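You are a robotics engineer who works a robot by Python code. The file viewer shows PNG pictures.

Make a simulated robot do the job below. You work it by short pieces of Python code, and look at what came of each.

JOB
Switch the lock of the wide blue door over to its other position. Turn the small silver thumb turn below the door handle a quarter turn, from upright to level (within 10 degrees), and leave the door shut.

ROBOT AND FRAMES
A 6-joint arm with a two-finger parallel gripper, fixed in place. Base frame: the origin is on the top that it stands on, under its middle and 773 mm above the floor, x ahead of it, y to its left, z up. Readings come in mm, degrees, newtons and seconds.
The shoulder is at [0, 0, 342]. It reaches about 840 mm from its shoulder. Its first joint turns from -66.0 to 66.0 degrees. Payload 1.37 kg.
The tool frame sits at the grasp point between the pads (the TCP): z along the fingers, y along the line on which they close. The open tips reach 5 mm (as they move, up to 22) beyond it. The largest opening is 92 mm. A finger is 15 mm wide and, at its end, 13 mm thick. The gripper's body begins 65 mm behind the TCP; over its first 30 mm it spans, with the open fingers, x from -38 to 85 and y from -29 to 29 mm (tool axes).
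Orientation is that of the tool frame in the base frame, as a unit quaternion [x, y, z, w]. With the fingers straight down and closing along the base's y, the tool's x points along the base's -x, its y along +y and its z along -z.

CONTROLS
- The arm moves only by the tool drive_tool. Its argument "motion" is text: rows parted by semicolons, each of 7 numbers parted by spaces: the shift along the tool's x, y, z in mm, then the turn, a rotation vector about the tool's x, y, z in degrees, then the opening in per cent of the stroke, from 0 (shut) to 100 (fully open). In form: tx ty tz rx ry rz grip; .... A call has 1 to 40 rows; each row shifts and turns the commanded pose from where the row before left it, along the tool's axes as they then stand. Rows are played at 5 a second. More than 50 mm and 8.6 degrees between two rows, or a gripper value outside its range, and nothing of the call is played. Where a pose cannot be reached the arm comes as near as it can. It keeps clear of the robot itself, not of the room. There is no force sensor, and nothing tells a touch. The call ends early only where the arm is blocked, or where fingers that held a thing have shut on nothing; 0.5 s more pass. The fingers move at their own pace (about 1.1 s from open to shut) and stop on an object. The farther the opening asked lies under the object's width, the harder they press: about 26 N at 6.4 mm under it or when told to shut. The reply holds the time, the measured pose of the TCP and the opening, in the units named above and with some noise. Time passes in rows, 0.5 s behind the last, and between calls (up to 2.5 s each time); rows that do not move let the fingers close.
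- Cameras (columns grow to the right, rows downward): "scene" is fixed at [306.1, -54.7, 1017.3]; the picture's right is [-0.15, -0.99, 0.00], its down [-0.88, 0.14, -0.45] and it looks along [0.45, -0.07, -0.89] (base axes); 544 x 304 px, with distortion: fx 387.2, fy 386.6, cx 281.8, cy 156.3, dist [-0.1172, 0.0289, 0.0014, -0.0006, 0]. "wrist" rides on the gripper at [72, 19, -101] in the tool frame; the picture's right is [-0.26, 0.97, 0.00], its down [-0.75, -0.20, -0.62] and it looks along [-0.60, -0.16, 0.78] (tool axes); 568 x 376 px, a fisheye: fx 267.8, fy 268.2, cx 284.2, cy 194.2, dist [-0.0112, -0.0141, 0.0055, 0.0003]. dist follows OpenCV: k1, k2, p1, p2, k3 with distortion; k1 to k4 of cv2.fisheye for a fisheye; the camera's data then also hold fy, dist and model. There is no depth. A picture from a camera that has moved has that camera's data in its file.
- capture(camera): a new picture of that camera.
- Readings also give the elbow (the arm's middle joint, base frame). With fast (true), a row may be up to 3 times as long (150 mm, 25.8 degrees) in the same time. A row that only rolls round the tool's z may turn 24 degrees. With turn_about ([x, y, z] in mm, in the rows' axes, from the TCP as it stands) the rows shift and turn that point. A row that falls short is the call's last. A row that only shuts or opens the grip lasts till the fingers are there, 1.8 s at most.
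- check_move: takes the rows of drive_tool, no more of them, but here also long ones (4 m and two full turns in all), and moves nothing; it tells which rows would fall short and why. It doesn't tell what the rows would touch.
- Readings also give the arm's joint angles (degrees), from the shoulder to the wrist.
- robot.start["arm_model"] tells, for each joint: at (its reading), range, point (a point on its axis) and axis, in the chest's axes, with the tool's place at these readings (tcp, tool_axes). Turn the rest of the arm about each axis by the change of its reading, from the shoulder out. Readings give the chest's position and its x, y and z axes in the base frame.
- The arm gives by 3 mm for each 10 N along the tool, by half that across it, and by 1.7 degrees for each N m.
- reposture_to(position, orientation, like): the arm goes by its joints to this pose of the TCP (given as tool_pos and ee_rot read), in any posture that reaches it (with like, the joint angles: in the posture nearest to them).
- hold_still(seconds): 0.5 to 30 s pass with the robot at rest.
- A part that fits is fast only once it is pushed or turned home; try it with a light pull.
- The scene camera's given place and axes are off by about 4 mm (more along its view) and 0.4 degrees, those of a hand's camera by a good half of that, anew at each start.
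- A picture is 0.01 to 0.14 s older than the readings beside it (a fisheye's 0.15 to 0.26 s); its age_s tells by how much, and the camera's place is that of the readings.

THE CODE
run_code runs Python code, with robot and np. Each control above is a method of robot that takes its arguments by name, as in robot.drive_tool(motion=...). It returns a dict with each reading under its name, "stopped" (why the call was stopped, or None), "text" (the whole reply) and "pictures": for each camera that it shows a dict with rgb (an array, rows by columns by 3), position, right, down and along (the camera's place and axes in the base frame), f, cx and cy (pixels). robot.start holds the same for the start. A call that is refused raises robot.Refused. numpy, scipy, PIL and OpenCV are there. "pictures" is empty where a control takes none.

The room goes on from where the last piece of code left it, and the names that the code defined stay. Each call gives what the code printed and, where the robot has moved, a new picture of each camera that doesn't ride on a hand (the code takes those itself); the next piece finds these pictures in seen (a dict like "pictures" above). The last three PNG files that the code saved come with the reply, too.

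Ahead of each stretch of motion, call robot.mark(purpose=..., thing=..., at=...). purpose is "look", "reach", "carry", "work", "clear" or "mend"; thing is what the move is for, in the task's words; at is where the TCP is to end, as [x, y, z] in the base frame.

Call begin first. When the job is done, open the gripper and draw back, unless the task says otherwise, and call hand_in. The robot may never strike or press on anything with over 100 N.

Request:
begin()

```text
The code runs in /workdir/runs/start0.
clock: 0.0
tool_pos: [298.3, -252.5, 372.9]
ee_rot: [0.001, 1.0, 0.0, -0.001]
finger_gap: 92.0
joint angles: [40.3, 16.4, 0.0, 102.7, 0.0, 60.9, -40.3]
elbow: [98.7, -86.9, 678.9]
chest position: [0.9, -0.3, 342.1]
chest axes: [[1.0, 0.0, 0.0], [0.0, 1.0, 0.0], [0.0, 0.0, 1.0]]
at 0 s; pictures: scene
```

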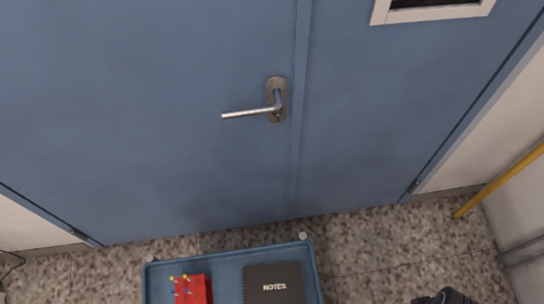

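```python
import cv2, json
from PIL import Image
print({k:v for k,v in robot.start.items() if k!='pictures'})
s=robot.capture(camera='scene'); w=robot.capture(camera='wrist')
for r in (s,w):
    for k,p in r['pictures'].items():
        print(k,{a:b for a,b in p.items() if a!='rgb'})
S=s['pictures']['scene']; W=w['pictures']['wrist']
Image.fromarray(S['rgb']).resize((1632,912),Image.LANCZOS).save('s.png')
Image.fromarray(S['rgb'][60:140,210:320]).resize((1100,800),Image.BICUBIC).save('sc.png')
Image.fromarray(W['rgb']).resize((1136,752),Image.LANCZOS).save('w.png')
```

```text
{'stopped': None, 'text': 'clock: 0.0\ntool_pos: [298.3, -252.5, 372.9]\nee_rot: [0.001, 1.0, 0.0, -0.001]\nfinger_gap: 92.0\njoint angles: [40.3, 16.4, 0.0, 102.7, 0.0, 60.9, -40.3]\nelbow: [98.7, -86.9, 678.9]\nchest position: [0.9, -0.3, 342.1]\nchest axes: [[1.0, 0.0, 0.0], [0.0, 1.0, 0.0], [0.0, 0.0, 1.0]]', 'clock': 0.0, 'tool_pos': [298.3, -252.5, 372.9], 'ee_rot': [0.001, 1.0, 0.0, -0.001], 'finger_gap': 92.0, 'joint angles': [40.3, 16.4, 0.0, 102.7, 0.0, 60.9, -40.3], 'elbow': [98.7, -86.9, 678.9], 'chest position': [0.9, -0.3, 342.1], 'chest axes': [[1.0, 0.0, 0.0], [0.0, 1.0, 0.0], [0.0, 0.0, 1.0]], 'arm_model': {'at': [40.29, 16.39, 0.0, 102.7, 0.0, 60.9, -40.29], 'range': [[-64.0, 64.0], [-84.0, 118.0], [0.0, 0.0], [2.0, 147.0], [-164.0, 164.0], [-115.0, 115.0], [-172.0, 172.0]], 'point': [[0.0, 0.0, -122.0], [0.0, 0.0, 0.0], [23.1, -19.6, 103.2], [99.5, -84.3, 335.2], [170.8, -144.8, 318.1], [298.5, -253.0, 224.9], [298.5, -253.0, 156.9]], 'axis': [[0.0, 0.0, -1.0], [0.6467, 0.7628, 0.0], [0.0, 0.0, 0.0], [0.6467, 0.7628, 0.0], [0.6665, -0.5651, -0.4863], [0.6466, 0.7628, -0.0001], [0.0, -0.0001, -1.0]], 'slides': [False, False, False, False, False, False, False], 'tcp': [298.5, -253.0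, 30.9], 'tool_axes': [[-1.0, -0.0001, 0.0], [-0.0001, 1.0, -0.0001], [0.0, -0.0001, -1.0]]}}
scene {'position': array([ 306.1,  -54.7, 1017.3]), 'right': array([-0.1546, -0.988 ,  0.    ]), 'down': array([-0.8815,  0.1379, -0.4516]), 'along': array([ 0.4462, -0.0698, -0.8922]), 'f': 387.2, 'cx': 281.8, 'cy': 156.3, 'fy': 386.6, 'dist': array([-0.1172,  0.0289,  0.0014, -0.0006,  0.    ]), 'model': 'radial', 'age_s': 0.131}
wrist {'position': array([ 226.6, -233.4,  474.5]), 'right': array([ 2.629e-01,  9.648e-01, -2.000e-04]), 'down': array([ 0.7525, -0.2049,  0.6259]), 'along': array([ 0.6039, -0.1647, -0.7799]), 'f': 267.8, 'cx': 284.2, 'cy': 194.2, 'fy': 268.2, 'dist': array([-0.0112, -0.0141,  0.0055,  0.0003]), 'model': 'fisheye', 'age_s': 0.21}
at 0 s; pictures: s.png, sc.png, w.png
```

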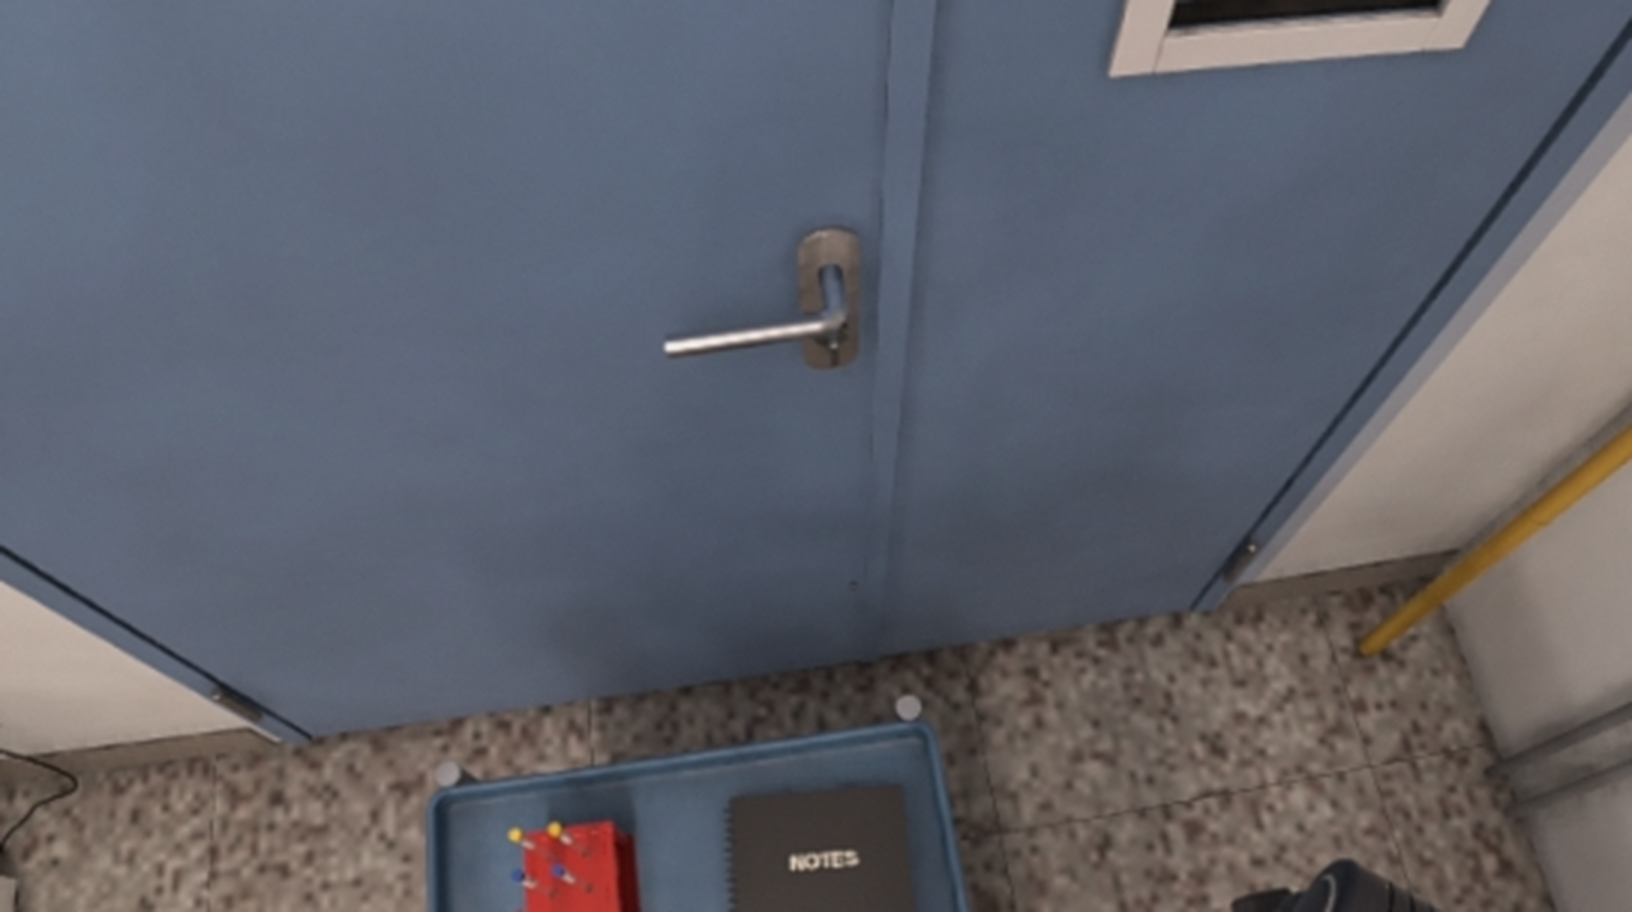

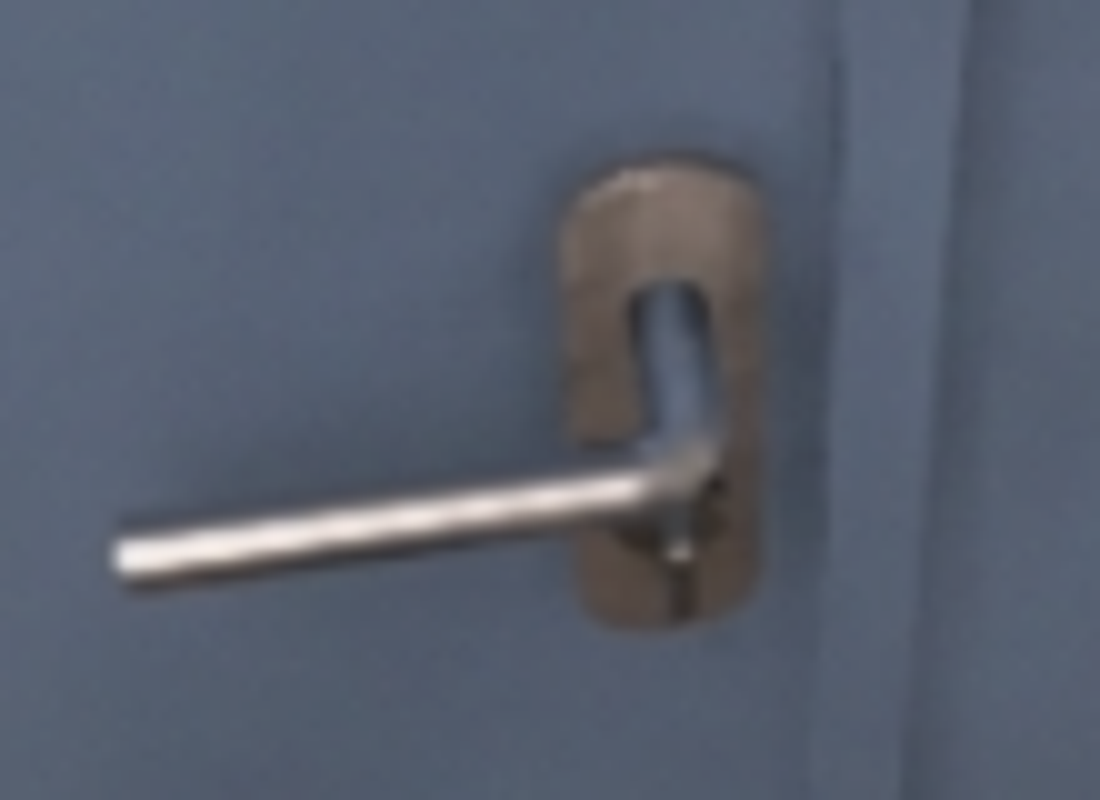

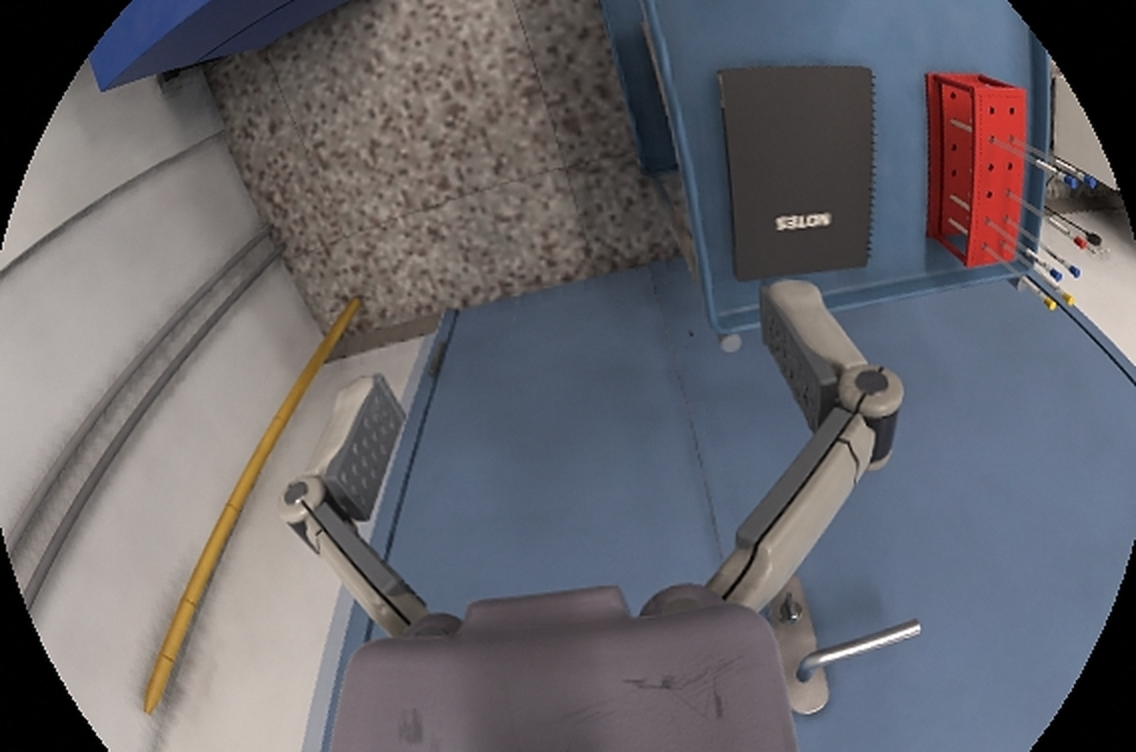

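```python
from scipy.spatial.transform import Rotation as Rot
def KK(p): return np.array([[p['f'],0,p['cx']],[0,p['fy'],p['cy']],[0,0,1.]])
def Rc(p): return np.array([p['right'],p['down'],p['along']]).T
def ray(p,u,v):
    pt=np.array([[[u,v]]],float)
    if p['model']=='fisheye': n=cv2.fisheye.undistortPoints(pt,KK(p),np.array(p['dist'],float))[0,0]
    else: n=cv2.undistortPoints(pt,KK(p),np.array(p['dist'],float))[0,0]
    d=Rc(p)@np.array([n[0],n[1],1.]); return np.array(p['position'],float),d/np.linalg.norm(d)
def proj(p,P):
    P=np.atleast_2d(np.array(P,float)); c=(P-p['position'])@Rc(p)
    if p['model']=='fisheye': return cv2.fisheye.projectPoints(c[None],np.zeros(3),np.zeros(3),KK(p),np.array(p['dist'],float))[0].reshape(-1,2)
    return cv2.projectPoints(c,np.zeros(3),np.zeros(3),KK(p),np.array(p['dist'],float))[0].reshape(-1,2)
def tri(rs):
    A=np.zeros((3,3));b=np.zeros(3)
    for o,d in rs:
        M=np.eye(3)-np.outer(d,d);A+=M;b+=M@o
    P=np.linalg.solve(A,b); return P,[round(float(np.linalg.norm(np.cross(P-o,d))),2) for o,d in rs]
def onz(p,u,v,z):
    o,d=ray(p,u,v); return o+d*(z-o[2])/d[2]
def crop(p,x0,y0,x1,y1,k,name,img=None):
    im=p['rgb'] if img is None else img
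    Image.fromarray(np.clip(im[y0:y1,x0:x1],0,255).astype(np.uint8)).resize(((x1-x0)*k,(y1-y0)*k),Image.BICUBIC).save(name)
def avg(cam,n=6):
    ps=[robot.capture(camera=cam)['pictures'][cam] for _ in range(n)]
    p=dict(ps[-1]); p['rgb']=np.mean([q['rgb'].astype(float) for q in ps],0).round().astype(np.uint8)
    for k in ('position','right','down','along'): p[k]=np.mean([q[k] for q in ps],0)
    return p
S=avg('scene');W=avg('wrist')
np.set_printoptions(precision=2,suppress=True)
for uv in [(312,739),(590,699),(870,659),(1190,611)]:
    print(onz(S,(uv[0]+.5)/3-.5,(uv[1]+.5)/3-.5,-773))
for uv in [(458,311),(560,284),(655,262)]:
    print(onz(W,(uv[0]+.5)/2-.5,(uv[1]+.5)/2-.5,-773))
crop(W,370,275,470,365,10,'wc.png');crop(S,210,60,320,140,10,'sc.png')
```

```text
[ 859.45  717.42 -773.  ]
[ 861.99  269.35 -773.  ]
[ 860.17 -179.62 -773.  ]
[ 856.74 -713.39 -773.  ]
[ 850.43 -717.31 -773.  ]
[ 848.07 -427.07 -773.  ]
[ 847.66 -173.41 -773.  ]
at 0 s; pictures: wc.png, sc.png
```

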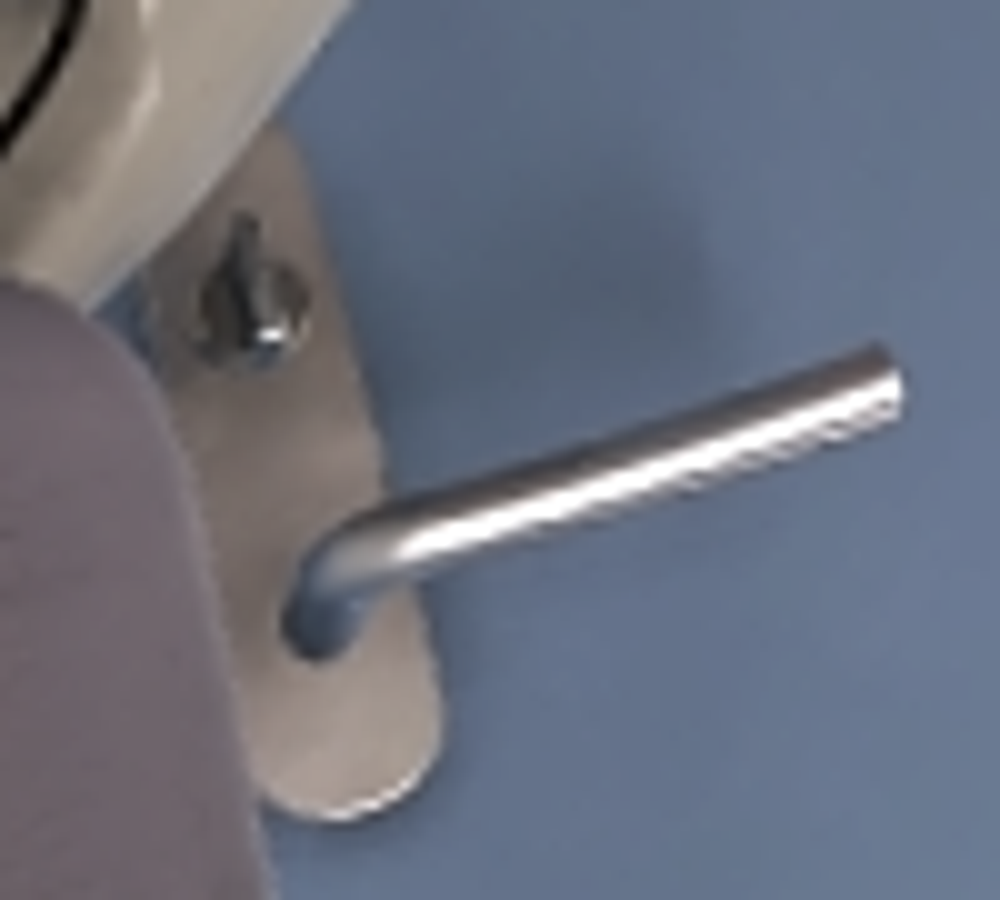

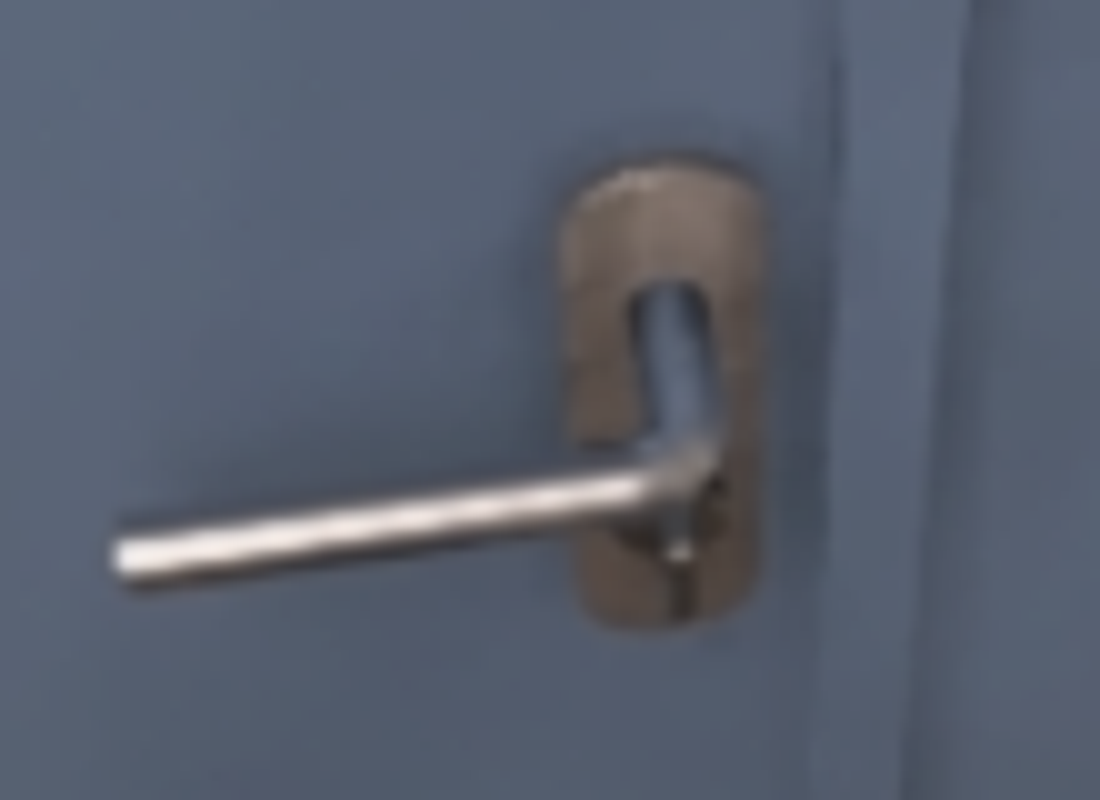

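```python
def cs(u,v): return ray(S,210+u/10-.5,60+v/10-.5)
def cw(u,v): return ray(W,370+u/10-.5,275+v/10-.5)
for n,a,b in [('lever tip',(115,563),(895,382)),('bend',(680,482),(350,550)),('neck base',(668,315),(320,625)),('plate top',(665,160),(345,822)),('tt top front',(680,552),(266,335)),('tt bottom front',(680,618),(243,215)),('rose',(668,505),(252,312))]:
    print(n,tri([cs(*a),cw(*b)]))
```

```text
lever tip (array([794.27,   7.7 , 284.93]), [0.51, 0.51])
bend (array([ 797.83, -122.57,  283.15]), [0.95, 0.95])
neck base (array([ 842.7 , -125.74,  285.33]), [0.04, 0.04])
plate top (array([ 850.43, -127.5 ,  333.12]), [0.79, 0.79])
tt top front (array([ 822.39, -125.32,  215.63]), [0.62, 0.62])
tt bottom front (array([ 823.73, -124.23,  182.14]), [0.47, 0.47])
rose (array([ 847.3 , -124.41,  198.27]), [1.01, 1.01])
at 0 s; pictures: none, as the robot has not moved
```

```python
from scipy.optimize import least_squares
AM=robot.start['arm_model'];CH=np.array([0,0,342.])
def fk(q,pts=False):
    R=np.eye(3);t=np.zeros(3);out=[]
    for i in range(7):
        a=np.array(AM['axis'][i]);p=np.array(AM['point'][i]);out.append(R@p+t+CH)
        if np.linalg.norm(a)<.5: continue
        Ri=Rot.from_rotvec(a/np.linalg.norm(a)*np.radians(q[i]-AM['at'][i])).as_matrix()
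        t=t+R@(p-Ri@p);R=R@Ri
    P=R@np.array(AM['tcp'])+t+CH;T=R@np.array(AM['tool_axes']).T
    return (P,T,out) if pts else (P,T)
def ik(P,T,q0):
    idx=[0,1,3,4,5,6]
    def f(x):
        q=np.zeros(7);q[idx]=x;p,t=fk(q);return np.r_[p-P,300*Rot.from_matrix(t@T.T).as_rotvec()]
    r=least_squares(f,np.array(q0,float)[idx]);q=np.zeros(7);q[idx]=r.x;return q,np.linalg.norm(r.fun)
T0=np.array([[0,0,-1.],[0,1,0],[1,0,0]]).T
for x in (650,700,740,770,790,800,805,808,812):
    print(x,ik(np.array([x,-125,199.]),T0,[11,70,60,-20,-40,20]))
def s3(u,v): return ray(S,(u+.5)/3-.5,(v+.5)/3-.5)
def w2(u,v): return ray(W,(u+.5)/2-.5,(v+.5)/2-.5)
print('yellow',tri([s3(555,829),w2(1050,305)]),tri([s3(515,834),w2(1068,298)]))
print('post',tri([s3(908,707),w2(730,343)]))
print('notes',tri([s3(903,785),w2(738,281)]))
def pose(r): return np.array(r['tool_pos'],float),Rot.from_quat(r['ee_rot']).as_matrix()
def rows(P,T,wps):
    out=[]
    for p,t,g in wps:
        d=T.T@(p-P);rv=np.degrees(Rot.from_matrix(T.T@t).as_rotvec())
        out.append(' '.join('%.3f'%v for v in [*d,*rv,g]));P,T=p,t
    return '; '.join(out)
P,T=pose(robot.start)
print(robot.check_move(motion=rows(P,T,[(np.array([x,-125,199.]),T0,50) for x in (700,780,795,800,805,810,815)]))['text'])
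```

```text
Traceback (most recent call last):
  File "code4", line 20, in <module>
    print(x,ik(np.array([x,-125,199.]),T0,[11,70,60,-20,-40,20]))
            ~~^^^^^^^^^^^^^^^^^^^^^^^^^^^^^^^^^^^^^^^^^^^^^^^^^^
  File "code4", line 17, in ik
    r=least_squares(f,np.array(q0,float)[idx]);q=np.zeros(7);q[idx]=r.x;return q,np.linalg.norm(r.fun)
                      ~~~~~~~~~~~~~~~~~~^^^^^
IndexError: index 6 is out of bounds for axis 0 with size 6
at 0 s; pictures: none, as the robot has not moved
```

```python
for x in (650,700,740,770,790,800,805,808,812):
    print(x,ik(np.array([x,-125,199.]),T0,[11,70,0,60,-20,-40,20]))
def s3(u,v): return ray(S,(u+.5)/3-.5,(v+.5)/3-.5)
def w2(u,v): return ray(W,(u+.5)/2-.5,(v+.5)/2-.5)
print('yellow',tri([s3(555,829),w2(1050,305)]),tri([s3(515,834),w2(1068,298)]))
print('post',tri([s3(908,707),w2(730,343)]))
print('notes',tri([s3(903,785),w2(738,281)]))
def pose(r): return np.array(r['tool_pos'],float),Rot.from_quat(r['ee_rot']).as_matrix()
def rows(P,T,wps):
    out=[]
    for p,t,g in wps:
        d=T.T@(p-P);rv=np.degrees(Rot.from_matrix(T.T@t).as_rotvec())
        out.append(' '.join('%.3f'%v for v in [*d,*rv,g]));P,T=p,t
    return '; '.join(out)
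P,T=pose(robot.start)
print(robot.check_move(motion=rows(P,T,[(np.array([x,-125,199.]),T0,50) for x in (700,780,795,800,805,810,815)]))['text'])
```

```text
650 (array([ 15.33,  67.55,   0.  ,  91.31, -16.38, -69.65,   5.84]), np.float64(3.9625437674258334e-13))
700 (array([ 13.88,  71.84,   0.  ,  77.15, -16.08, -60.  ,   8.21]), np.float64(4.625827750722036e-13))
740 (array([ 12.9 ,  76.64,   0.  ,  63.34, -16.64, -51.19,  10.62]), np.float64(1.4861775987309183e-10))
770 (array([ 12.25,  81.66,   0.  ,  50.07, -18.05, -43.19,  13.37]), np.float64(3.486165532692482e-13))
790 (array([ 11.85,  86.52,   0.  ,  37.94, -20.33, -36.21,  16.65]), np.float64(6.932932916806689e-13))
800 (array([ 11.66,  90.2 ,   0.  ,  29.09, -22.85, -31.34,  19.81]), np.float64(4.954459444741018e-13))
805 (array([ 11.56,  93.07,   0.  ,  22.33, -25.49, -27.76,  22.88]), np.float64(2.0565945160629578e-11))
808 (array([ 11.51,  96.69,   0.  ,  13.98, -29.96, -23.54,  27.87]), np.float64(7.919498668142166e-12))
812 (array([ 11.41,  97.88,   0.  ,  11.04, -31.82, -21.87,  29.92]), np.float64(3.550690585162346))
yellow (array([472.69, 127.95, 183.54]), [1.36, 1.36]) (array([472.82, 157.63, 180.8 ]), [2.32, 2.32])
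post (array([ 566.82, -149.66,   16.16]), [0.86, 0.86])
notes (array([ 500.84, -133.1 ,    6.9 ]), [2.25, 2.25])
would fall short: row 7 (row 7: the arm is stretched; short by 7.0 mm and 0.0 degrees; no clear posture reaches the last pose from here)
at 0 s; pictures: scene
```

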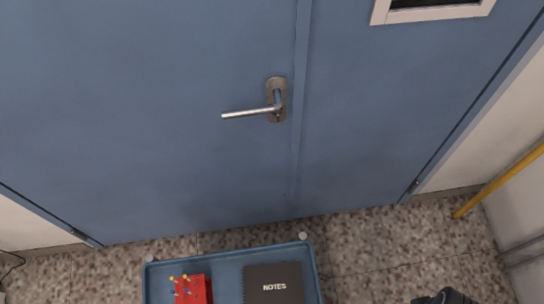

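```python
P1=np.array([715,-125,199.]);q1,_=ik(P1,T0,[11,70,0,60,-20,-40,20]);q0=np.array(robot.start['joint angles'])
path=np.array([fk(q0+(q1-q0)*s)[0] for s in np.linspace(0,1,11)]);print(path)
assert path[:,0].max()<740 and path[:,2].min()>150
robot.mark(purpose='reach',thing='thumb turn',at=P1.tolist())
r=robot.reposture_to(position=P1.tolist(),orientation=Rot.from_matrix(T0).as_quat().tolist(),like=q1.tolist())
print(r['text'])
W1=avg('wrist');print({a:b for a,b in W1.items() if a!='rgb'})
crop(W1,0,0,568,376,2,'w.png');print(proj(W1,[[823,-125,199]]))
```

```text
[[ 298.46 -253.06  372.83]
 [ 353.38 -277.51  348.66]
 [ 409.71 -294.28  326.47]
 [ 466.01 -302.45  306.19]
 [ 520.62 -301.43  287.69]
 [ 571.75 -291.06  270.73]
 [ 617.56 -271.63  255.06]
 [ 656.26 -243.91  240.37]
 [ 686.23 -209.1   226.35]
 [ 706.14 -168.82  212.66]
 [ 715.   -125.    199.  ]]
clock: 3.0
tool_pos: [715.7, -124.7, 200.1]
ee_rot: [-0.001, 0.708, 0.003, 0.706]
finger_gap: 92.0
joint angles: [13.5, 73.4, 0.0, 72.3, -16.4, -56.6, 9.2]
elbow: [341.1, -82.1, 413.8]
chest position: [0.9, -0.3, 342.1]
chest axes: [[1.0, 0.0, 0.0], [0.0, 1.0, 0.0], [0.0, 0.0, 1.0]]
{'position': array([ 613.8, -106.3,  127.8]), 'right': array([-0.  ,  0.96,  0.26]), 'down': array([-0.62, -0.21,  0.75]), 'along': array([ 0.78, -0.16,  0.6 ]), 'f': 267.8, 'cx': 284.2, 'cy': 194.2, 'fy': 268.2, 'dist': array([-0.01, -0.01,  0.01,  0.  ]), 'model': 'fisheye', 'age_s': 0.189}
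[[284.87 104.72]]
at 3 s; pictures: scene, w.png
```

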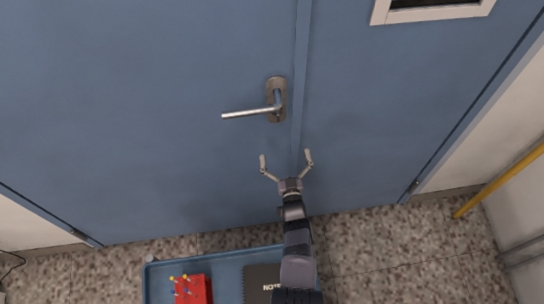

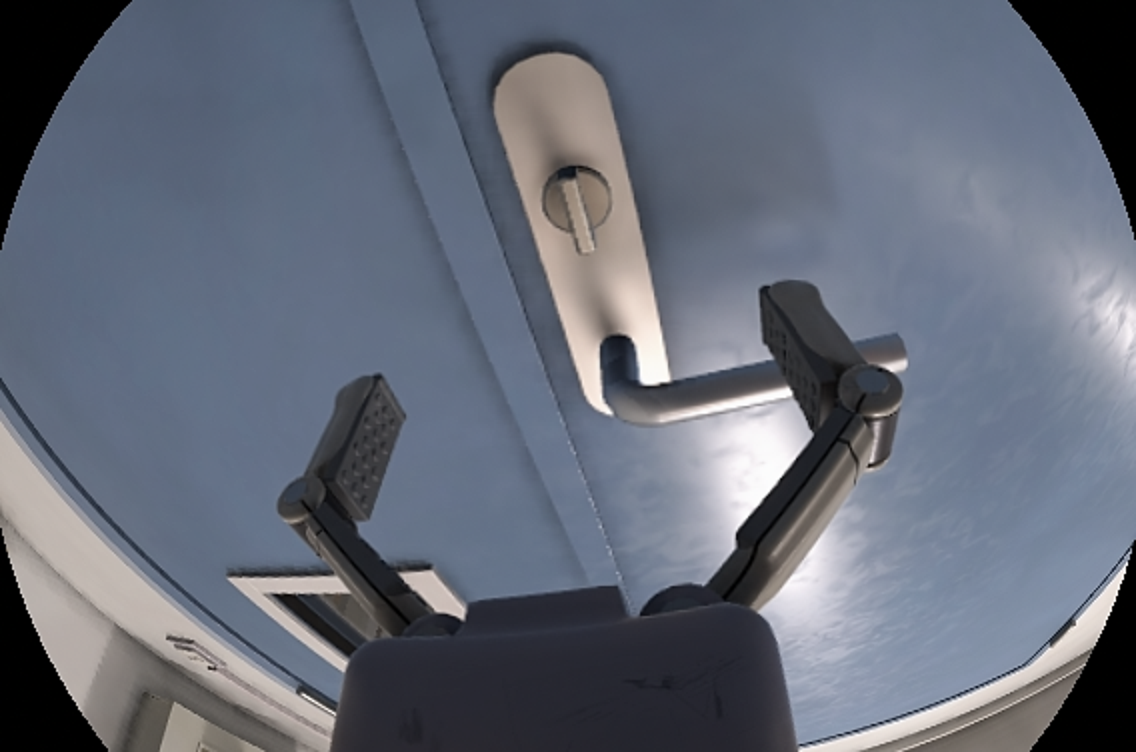

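```python
crop(W1,255,70,325,140,14,'wc1.png')
crop(W,380,290,410,320,30,'wc.png')
S1=avg('scene');crop(S1,245,95,325,200,9,'sc.png')
```

```text
at 3 s; pictures: wc1.png, wc.png, sc.png
```

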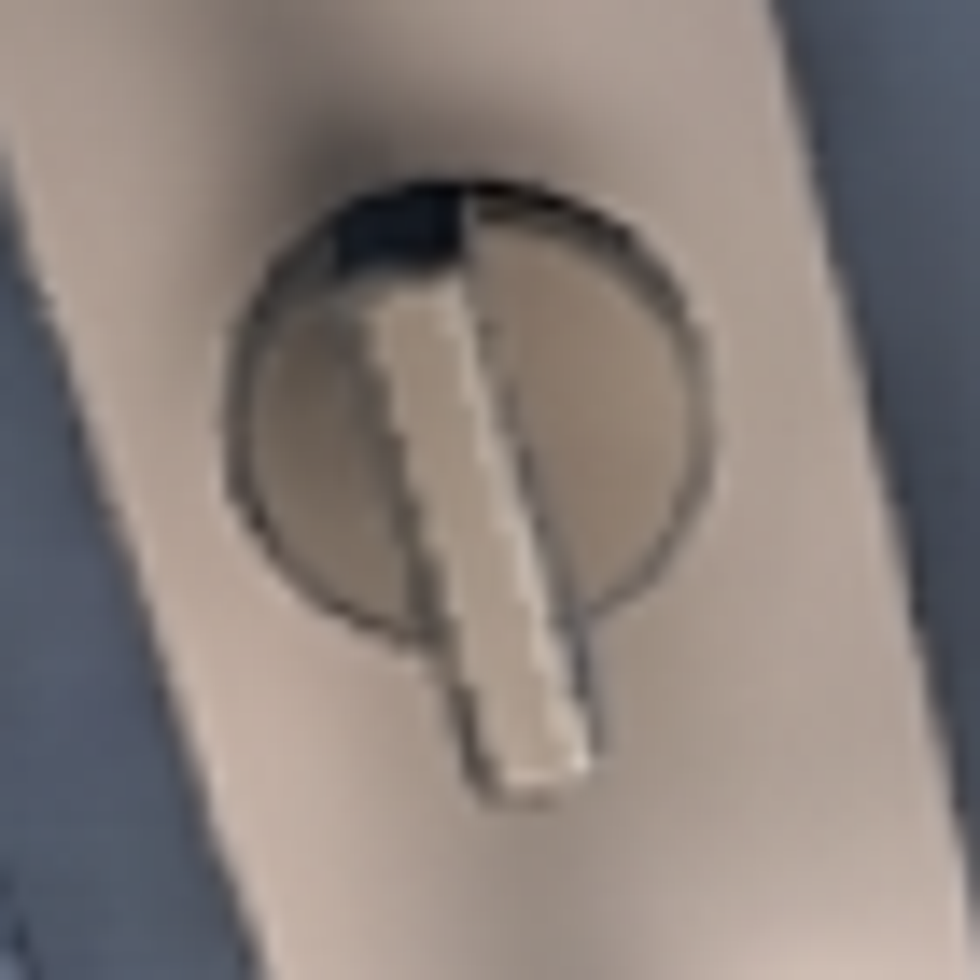

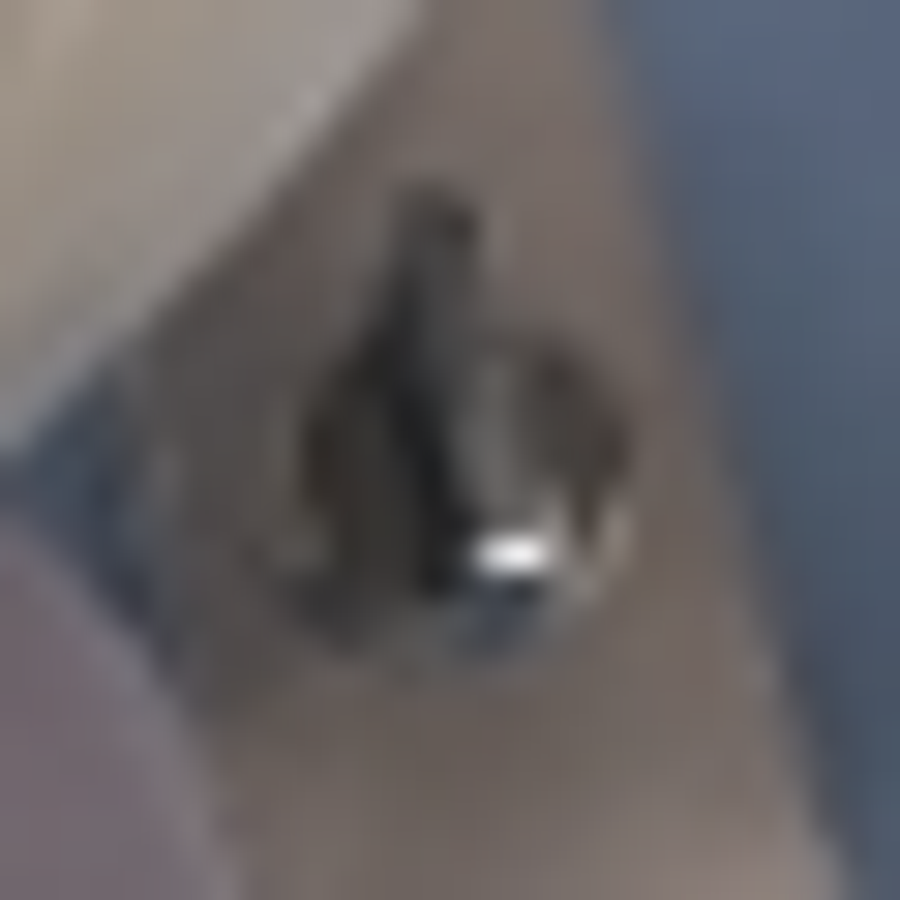

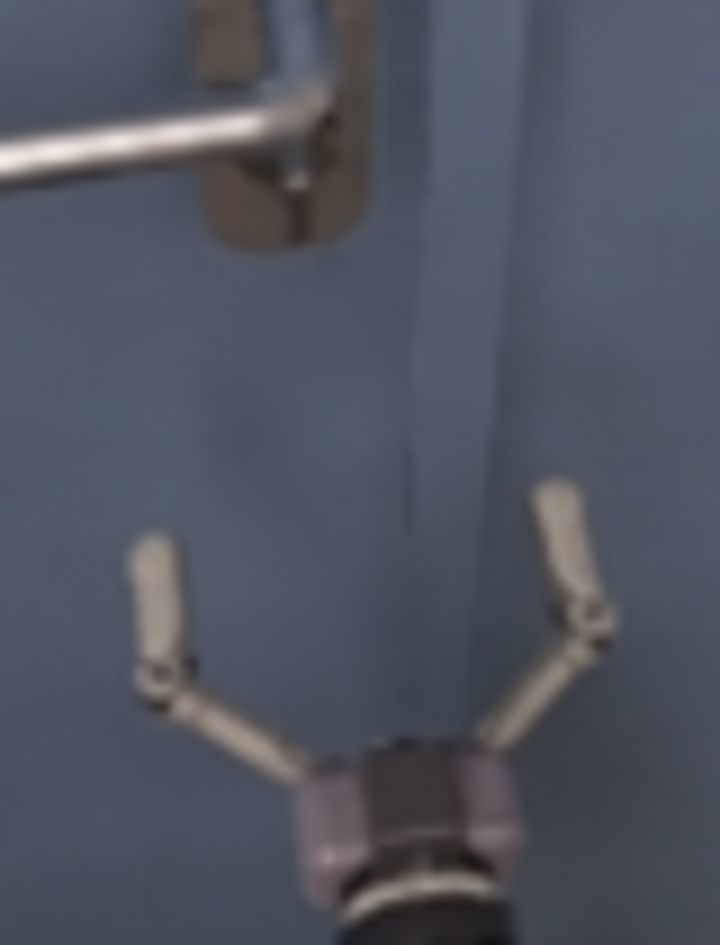

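```python
def c1(u,v): return ray(W1,255+u/14-.5,70+v/14-.5)
def c0(u,v): return ray(W,380+u/30-.5,290+v/30-.5)
for n,a,b,c in [('top',(680,552),(505,553),(538,785)),('bot',(680,618),(436,200),(412,285)),('rose',(668,512),(462,485),(472,432))]:
    print(n,'all',tri([cs(*a),c0(*b),c1(*c)]),'ww',tri([c0(*b),c1(*c)]),'sw',tri([cs(*a),c1(*c)]))
def w1(u,v): return ray(W1,u/2-.5,v/2-.5)
print('lever tip',tri([cs(115,563),cw(895,382),w1(903,352)]))
# finger tips, as a check of the cameras
P,T=pose(r)
for sg in (1,-1):
    X=P+T@np.array([0,sg*52,5.]);print('scene tip',(proj(S1,X)[0]+.5-[245,95])*9)
    for sx in (1,-1): print('wrist tip corner',(proj(W1,P+T@np.array([sx*7.5,sg*46,5.]))[0]+.5)*2)
print(tri([ray(S1,245+153/9-.5,95+533/9-.5),w1(788,305)]),tri([ray(S1,245+553/9-.5,95+481/9-.5),w1(372,403)]))
```

```text
top all (array([ 820.66, -124.46,  217.35]), [0.3, 1.41, 1.44]) ww (array([ 819.99, -124.43,  217.25]), [1.39, 1.39]) sw (array([ 820.63, -123.84,  218.01]), [0.68, 0.68])
bot all (array([ 821.23, -123.48,  185.15]), [1.16, 1.29, 1.47]) ww (array([ 819.4 , -123.09,  185.01]), [1.08, 1.08]) sw (array([ 821.6 , -123.29,  186.04]), [1.05, 1.05])
rose all (array([ 842.43, -123.79,  201.58]), [1.28, 1.36, 1.25]) ww (array([ 840.16, -123.4 ,  201.34]), [0.82, 0.82]) sw (array([ 842.9 , -123.75,  202.54]), [0.93, 0.93])
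lever tip (array([793.44,   9.19, 284.7 ]), [2.22, 1.21, 3.43])
scene tip [159.44 561.15]
wrist tip corner [756.82 290.1 ]
wrist tip corner [760.53 341.92]
scene tip [548.4  505.62]
wrist tip corner [394.55 371.19]
wrist tip corner [418.38 413.61]
(array([727.08, -70.45, 202.94]), [1.62, 1.62]) (array([ 725.  , -181.33,  202.59]), [3.03, 3.03])
at 3 s; pictures: none, as the robot has not moved
```

```python
Pc,Tc=P1.copy(),T0.copy()   # commanded pose
def go(Pn,Tn,g0,g1,n):
    global Pc,Tc
    rv=Rot.from_matrix(Tc.T@Tn).as_rotvec();w=[]
    for i in range(1,n+1):
        s=i/n;e=s*s*(3-2*s)
        w.append((Pc+(Pn-Pc)*e,Tc@Rot.from_rotvec(rv*e).as_matrix(),g0+(g1-g0)*s))
    r=robot.drive_tool(motion=rows(Pc,Tc,w));Pc,Tc=Pn.copy(),Tn.copy();print(r['text']);return r
P2=np.array([786,-123.7,201.])
robot.mark(purpose='reach',thing='thumb turn',at=P2.tolist())
r=go(P2,T0,100,28,6)
W2=avg('wrist');S2=avg('scene')
crop(W2,0,0,568,376,2,'w.png');crop(W2,220,95,350,215,8,'wc2.png');crop(S2,245,85,315,165,12,'sc.png')
print((proj(W2,[[820,-123.7,217.3],[820,-123.7,185.2],[840,-123.7,201.5]])+.5-[220,95])*8)
```

```text
clock: 4.7
tool_pos: [784.6, -123.4, 200.7]
ee_rot: [0.0, 0.707, 0.002, 0.707]
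finger_gap: 25.3
joint angles: [11.8, 84.9, 0.0, 41.5, -19.8, -38.1, 15.9]
elbow: [351.4, -74.1, 343.0]
joints allow a turn about the tool's z of: [150.0, -180.0]
chest position: [0.9, -0.3, 342.1]
chest axes: [[1.0, 0.0, 0.0], [0.0, 1.0, 0.0], [0.0, 0.0, 1.0]]
[[569.87 592.48]
 [451.28 215.52]
 [513.72 297.06]]
at 5 s; pictures: scene, w.png, wc2.png, sc.png
```

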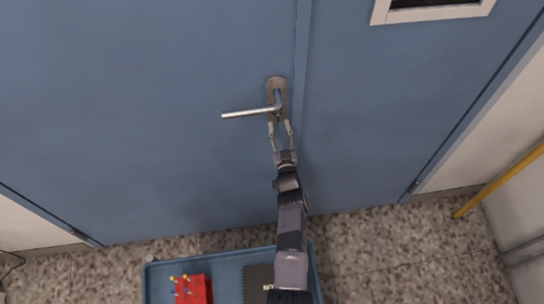

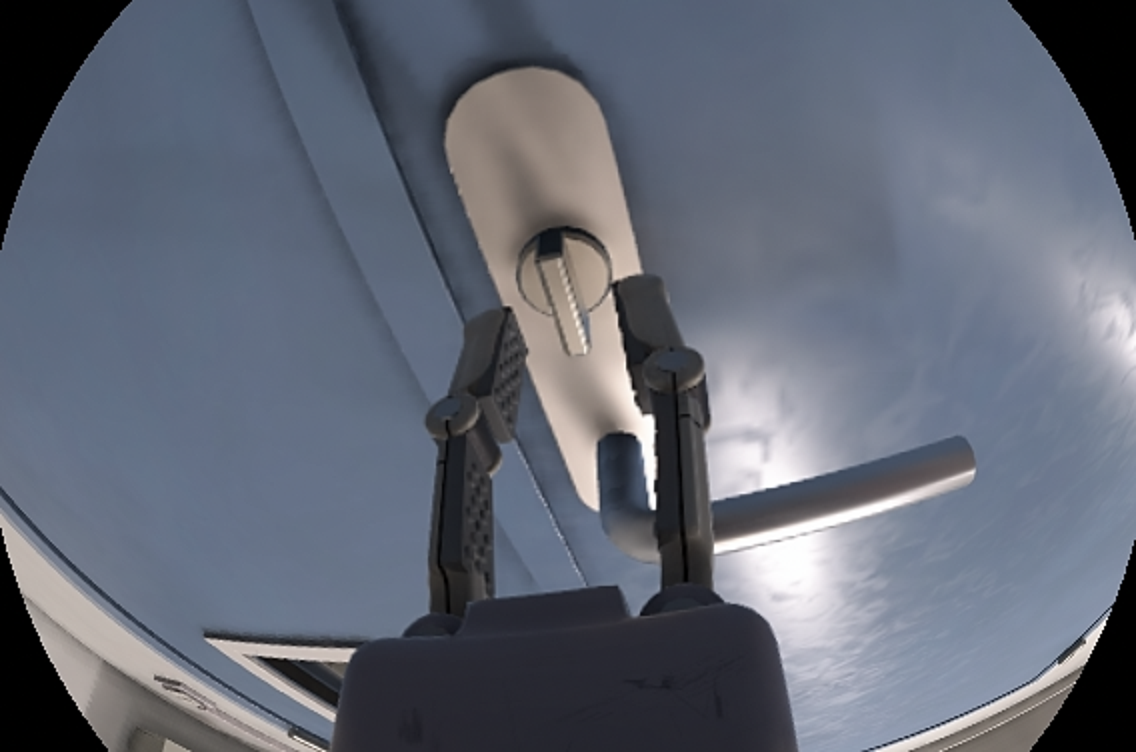

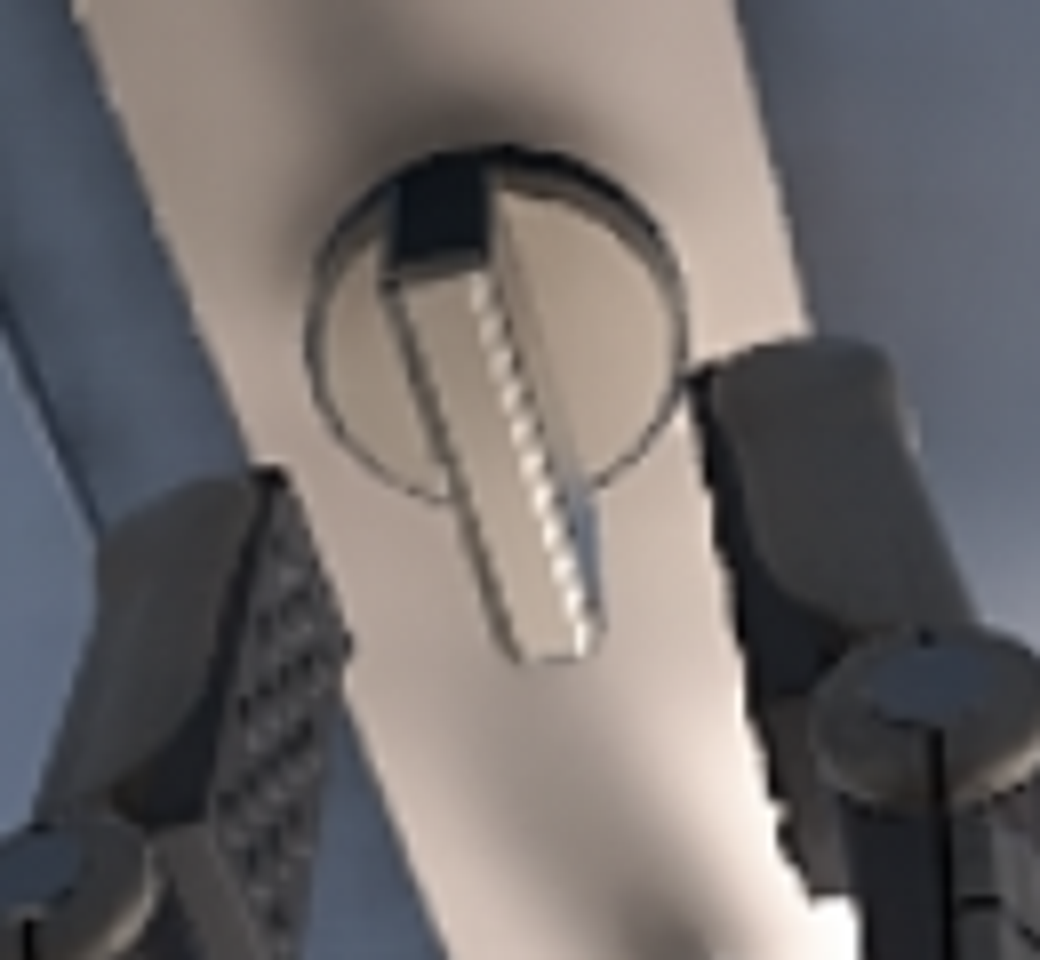

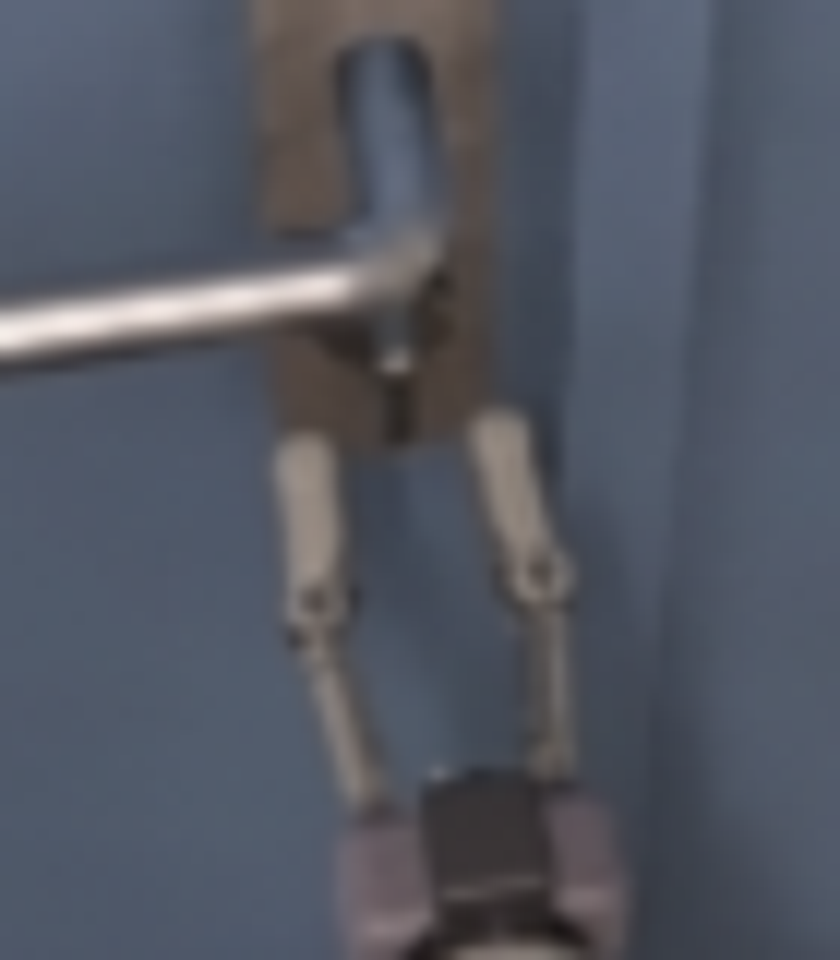

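```python
def c2(u,v): return ray(W2,220+u/8-.5,95+v/8-.5)
obs=[('top',(680,552),(505,553),(538,790),(555,655)),('bot',(680,618),(436,200),(412,280),(437,268)),('rose',(668,512),(462,485),(472,432),(498,345))]
for n,a,b,c,d in obs:
    print(n,'all',tri([cs(*a),c0(*b),c1(*c),c2(*d)]),'\n  w12',tri([c1(*c),c2(*d)]),'w02',tri([c0(*b),c2(*d)]),'s2',tri([cs(*a),c2(*d)]))
def s2(u,v): return ray(S2,245+u/12-.5,85+v/12-.5)
print('tips',tri([s2(335,432),c2(722,550)]),tri([s2(473,412),c2(350,645)]))
P,T=pose(r)
for uv in [(282,467),(350,645),(683,380)]:
    o,d=c2(*uv);o=T.T@(o-P);d=T.T@d
    print(uv,[ (o+d*(z-o[2])/d[2]) for z in (18,20,22,24)])
np.set_printoptions(precision=4,suppress=True)
for i in range(3):
    c=robot.capture(camera='wrist');p=c['pictures']['wrist'];print(c.get('clock'),c.get('tool_pos'),c.get('ee_rot'),p['position'],p['along'],p['age_s'])
print(W1['position'],W1['along'],W2['position'],W2['along'])
print(fk(r['joint angles']))
np.set_printoptions(precision=2,suppress=True)
crop(p,220,95,350,215,8,'wc2.png')
```

```text
top all (array([ 818.58, -124.85,  218.88]), [1.3, 1.78, 2.21, 2.47]) 
  w12 (array([ 798.96, -122.18,  208.56]), [0.76, 0.76]) w02 (array([ 815.19, -126.06,  219.13]), [0.61, 0.61]) s2 (array([ 818.29, -125.09,  221.35]), [0.87, 0.87])
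bot all (array([ 819.6 , -124.01,  186.37]), [1.48, 1.63, 2.3, 2.56]) 
  w12 (array([ 791.6 , -120.6 ,  176.94]), [0.83, 0.83]) w02 (array([ 815.18, -124.95,  186.71]), [0.06, 0.06]) s2 (array([ 819.79, -124.91,  188.64]), [0.8, 0.8])
rose all (array([ 840.45, -124.37,  203.04]), [1.74, 1.9, 2.13, 2.77]) 
  w12 (array([ 811.16, -121.31,  191.79]), [0.86, 0.86]) w02 (array([ 835.36, -125.23,  203.17]), [0.2, 0.2]) s2 (array([ 840.7 , -125.28,  205.62]), [0.87, 0.87])
tips (array([ 810.52, -110.77,  210.56]), [0.45, 0.45]) (array([ 810.5 , -138.78,  211.34]), [0.1, 0.1])
(282, 467) [array([  8.73, -13.19,  18.  ]), array([  7.68, -13.73,  20.  ]), array([  6.64, -14.27,  22.  ]), array([  5.6 , -14.81,  24.  ])]
(350, 645) [array([ -5.63, -13.19,  18.  ]), array([ -6.91, -13.74,  20.  ]), array([ -8.2 , -14.28,  22.  ]), array([ -9.48, -14.82,  24.  ])]
(683, 380) [array([ 8.08, 12.86, 18.  ]), array([ 7.03, 12.76, 20.  ]), array([ 5.97, 12.65, 22.  ]), array([ 4.92, 12.55, 24.  ])]
None None None [ 684.1 -104.6  130.2] [ 0.7803 -0.1617  0.6042] 0.189
None None None [ 684.1 -104.6  130.2] [ 0.7803 -0.1617  0.6042] 0.189
None None None [ 684.1 -104.6  130.2] [ 0.7803 -0.1617  0.6042] 0.189
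[ 613.8 -106.3  127.8] [ 0.7823 -0.1631  0.6011] [ 684.1 -104.6  130.2] [ 0.7803 -0.1617  0.6042]
(array([ 785.6214, -122.6461,  200.8665]), array([[ 0.0001, -0.0047,  1.    ],
       [ 0.0013,  1.    ,  0.0047],
       [-1.    ,  0.0013,  0.0002]]))
at 5 s; pictures: wc2.png
```

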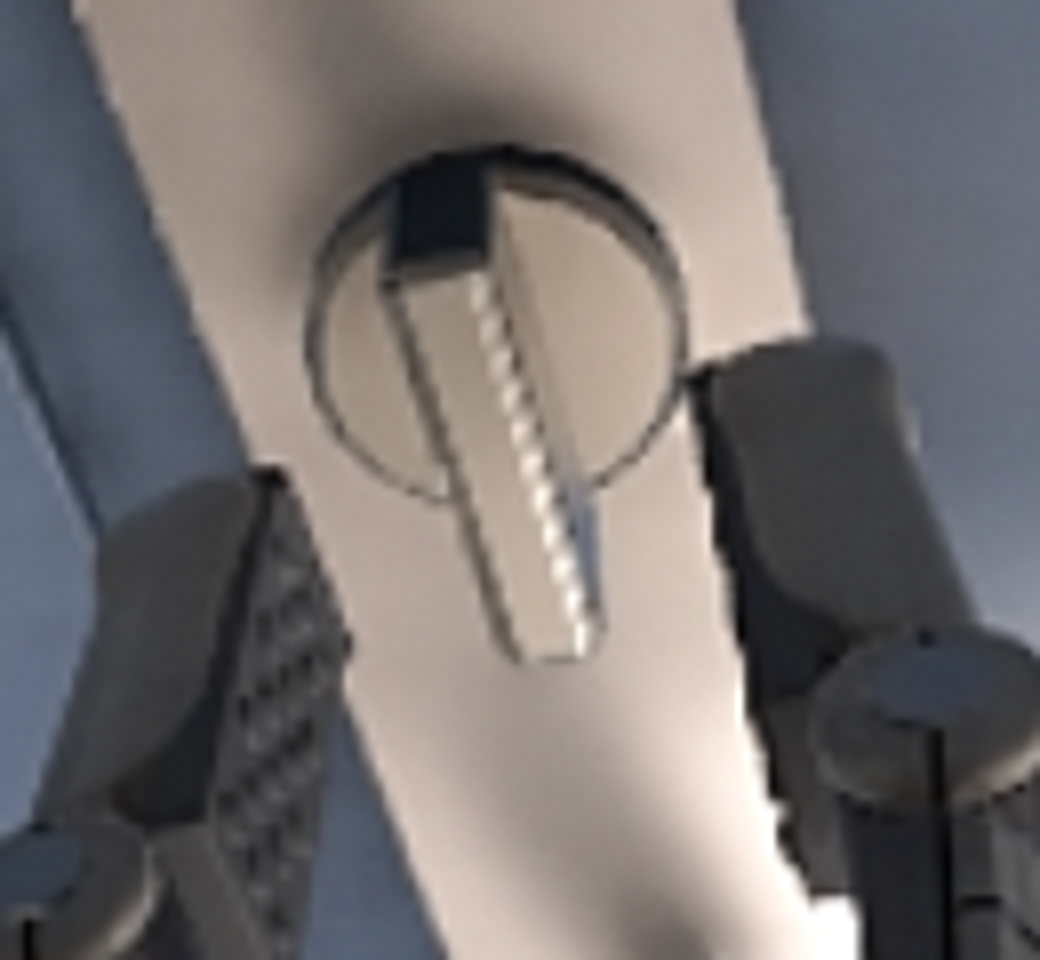

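```python
P3=np.array([807,-123.9,201.8])
robot.mark(purpose='reach',thing='thumb turn',at=P3.tolist())
w=[(Pc+(P3-Pc)*e,T0,28) for e in (.3,.68,.9,1)]+[(P3,T0,0)]
r=robot.drive_tool(motion=rows(Pc,Tc,w));Pc=P3.copy();print(r['text'])
W3=avg('wrist');S3=avg('scene')
crop(W3,0,0,568,376,2,'w.png');crop(W3,220,105,350,225,8,'wc2.png');crop(S3,245,85,315,165,12,'sc.png')
```

```text
clock: 6.6
tool_pos: [807.1, -124.6, 201.6]
ee_rot: [-0.001, 0.708, 0.002, 0.706]
finger_gap: 8.1
joint angles: [11.6, 93.5, 0.0, 20.8, -26.7, -26.6, 24.3]
elbow: [347.4, -70.5, 291.7]
joints allow a turn about the tool's z of: [150.0, -190.0]
chest position: [0.9, -0.3, 342.1]
chest axes: [[1.0, 0.0, 0.0], [0.0, 1.0, 0.0], [0.0, 0.0, 1.0]]
at 7 s; pictures: scene, w.png, wc2.png, sc.png
```

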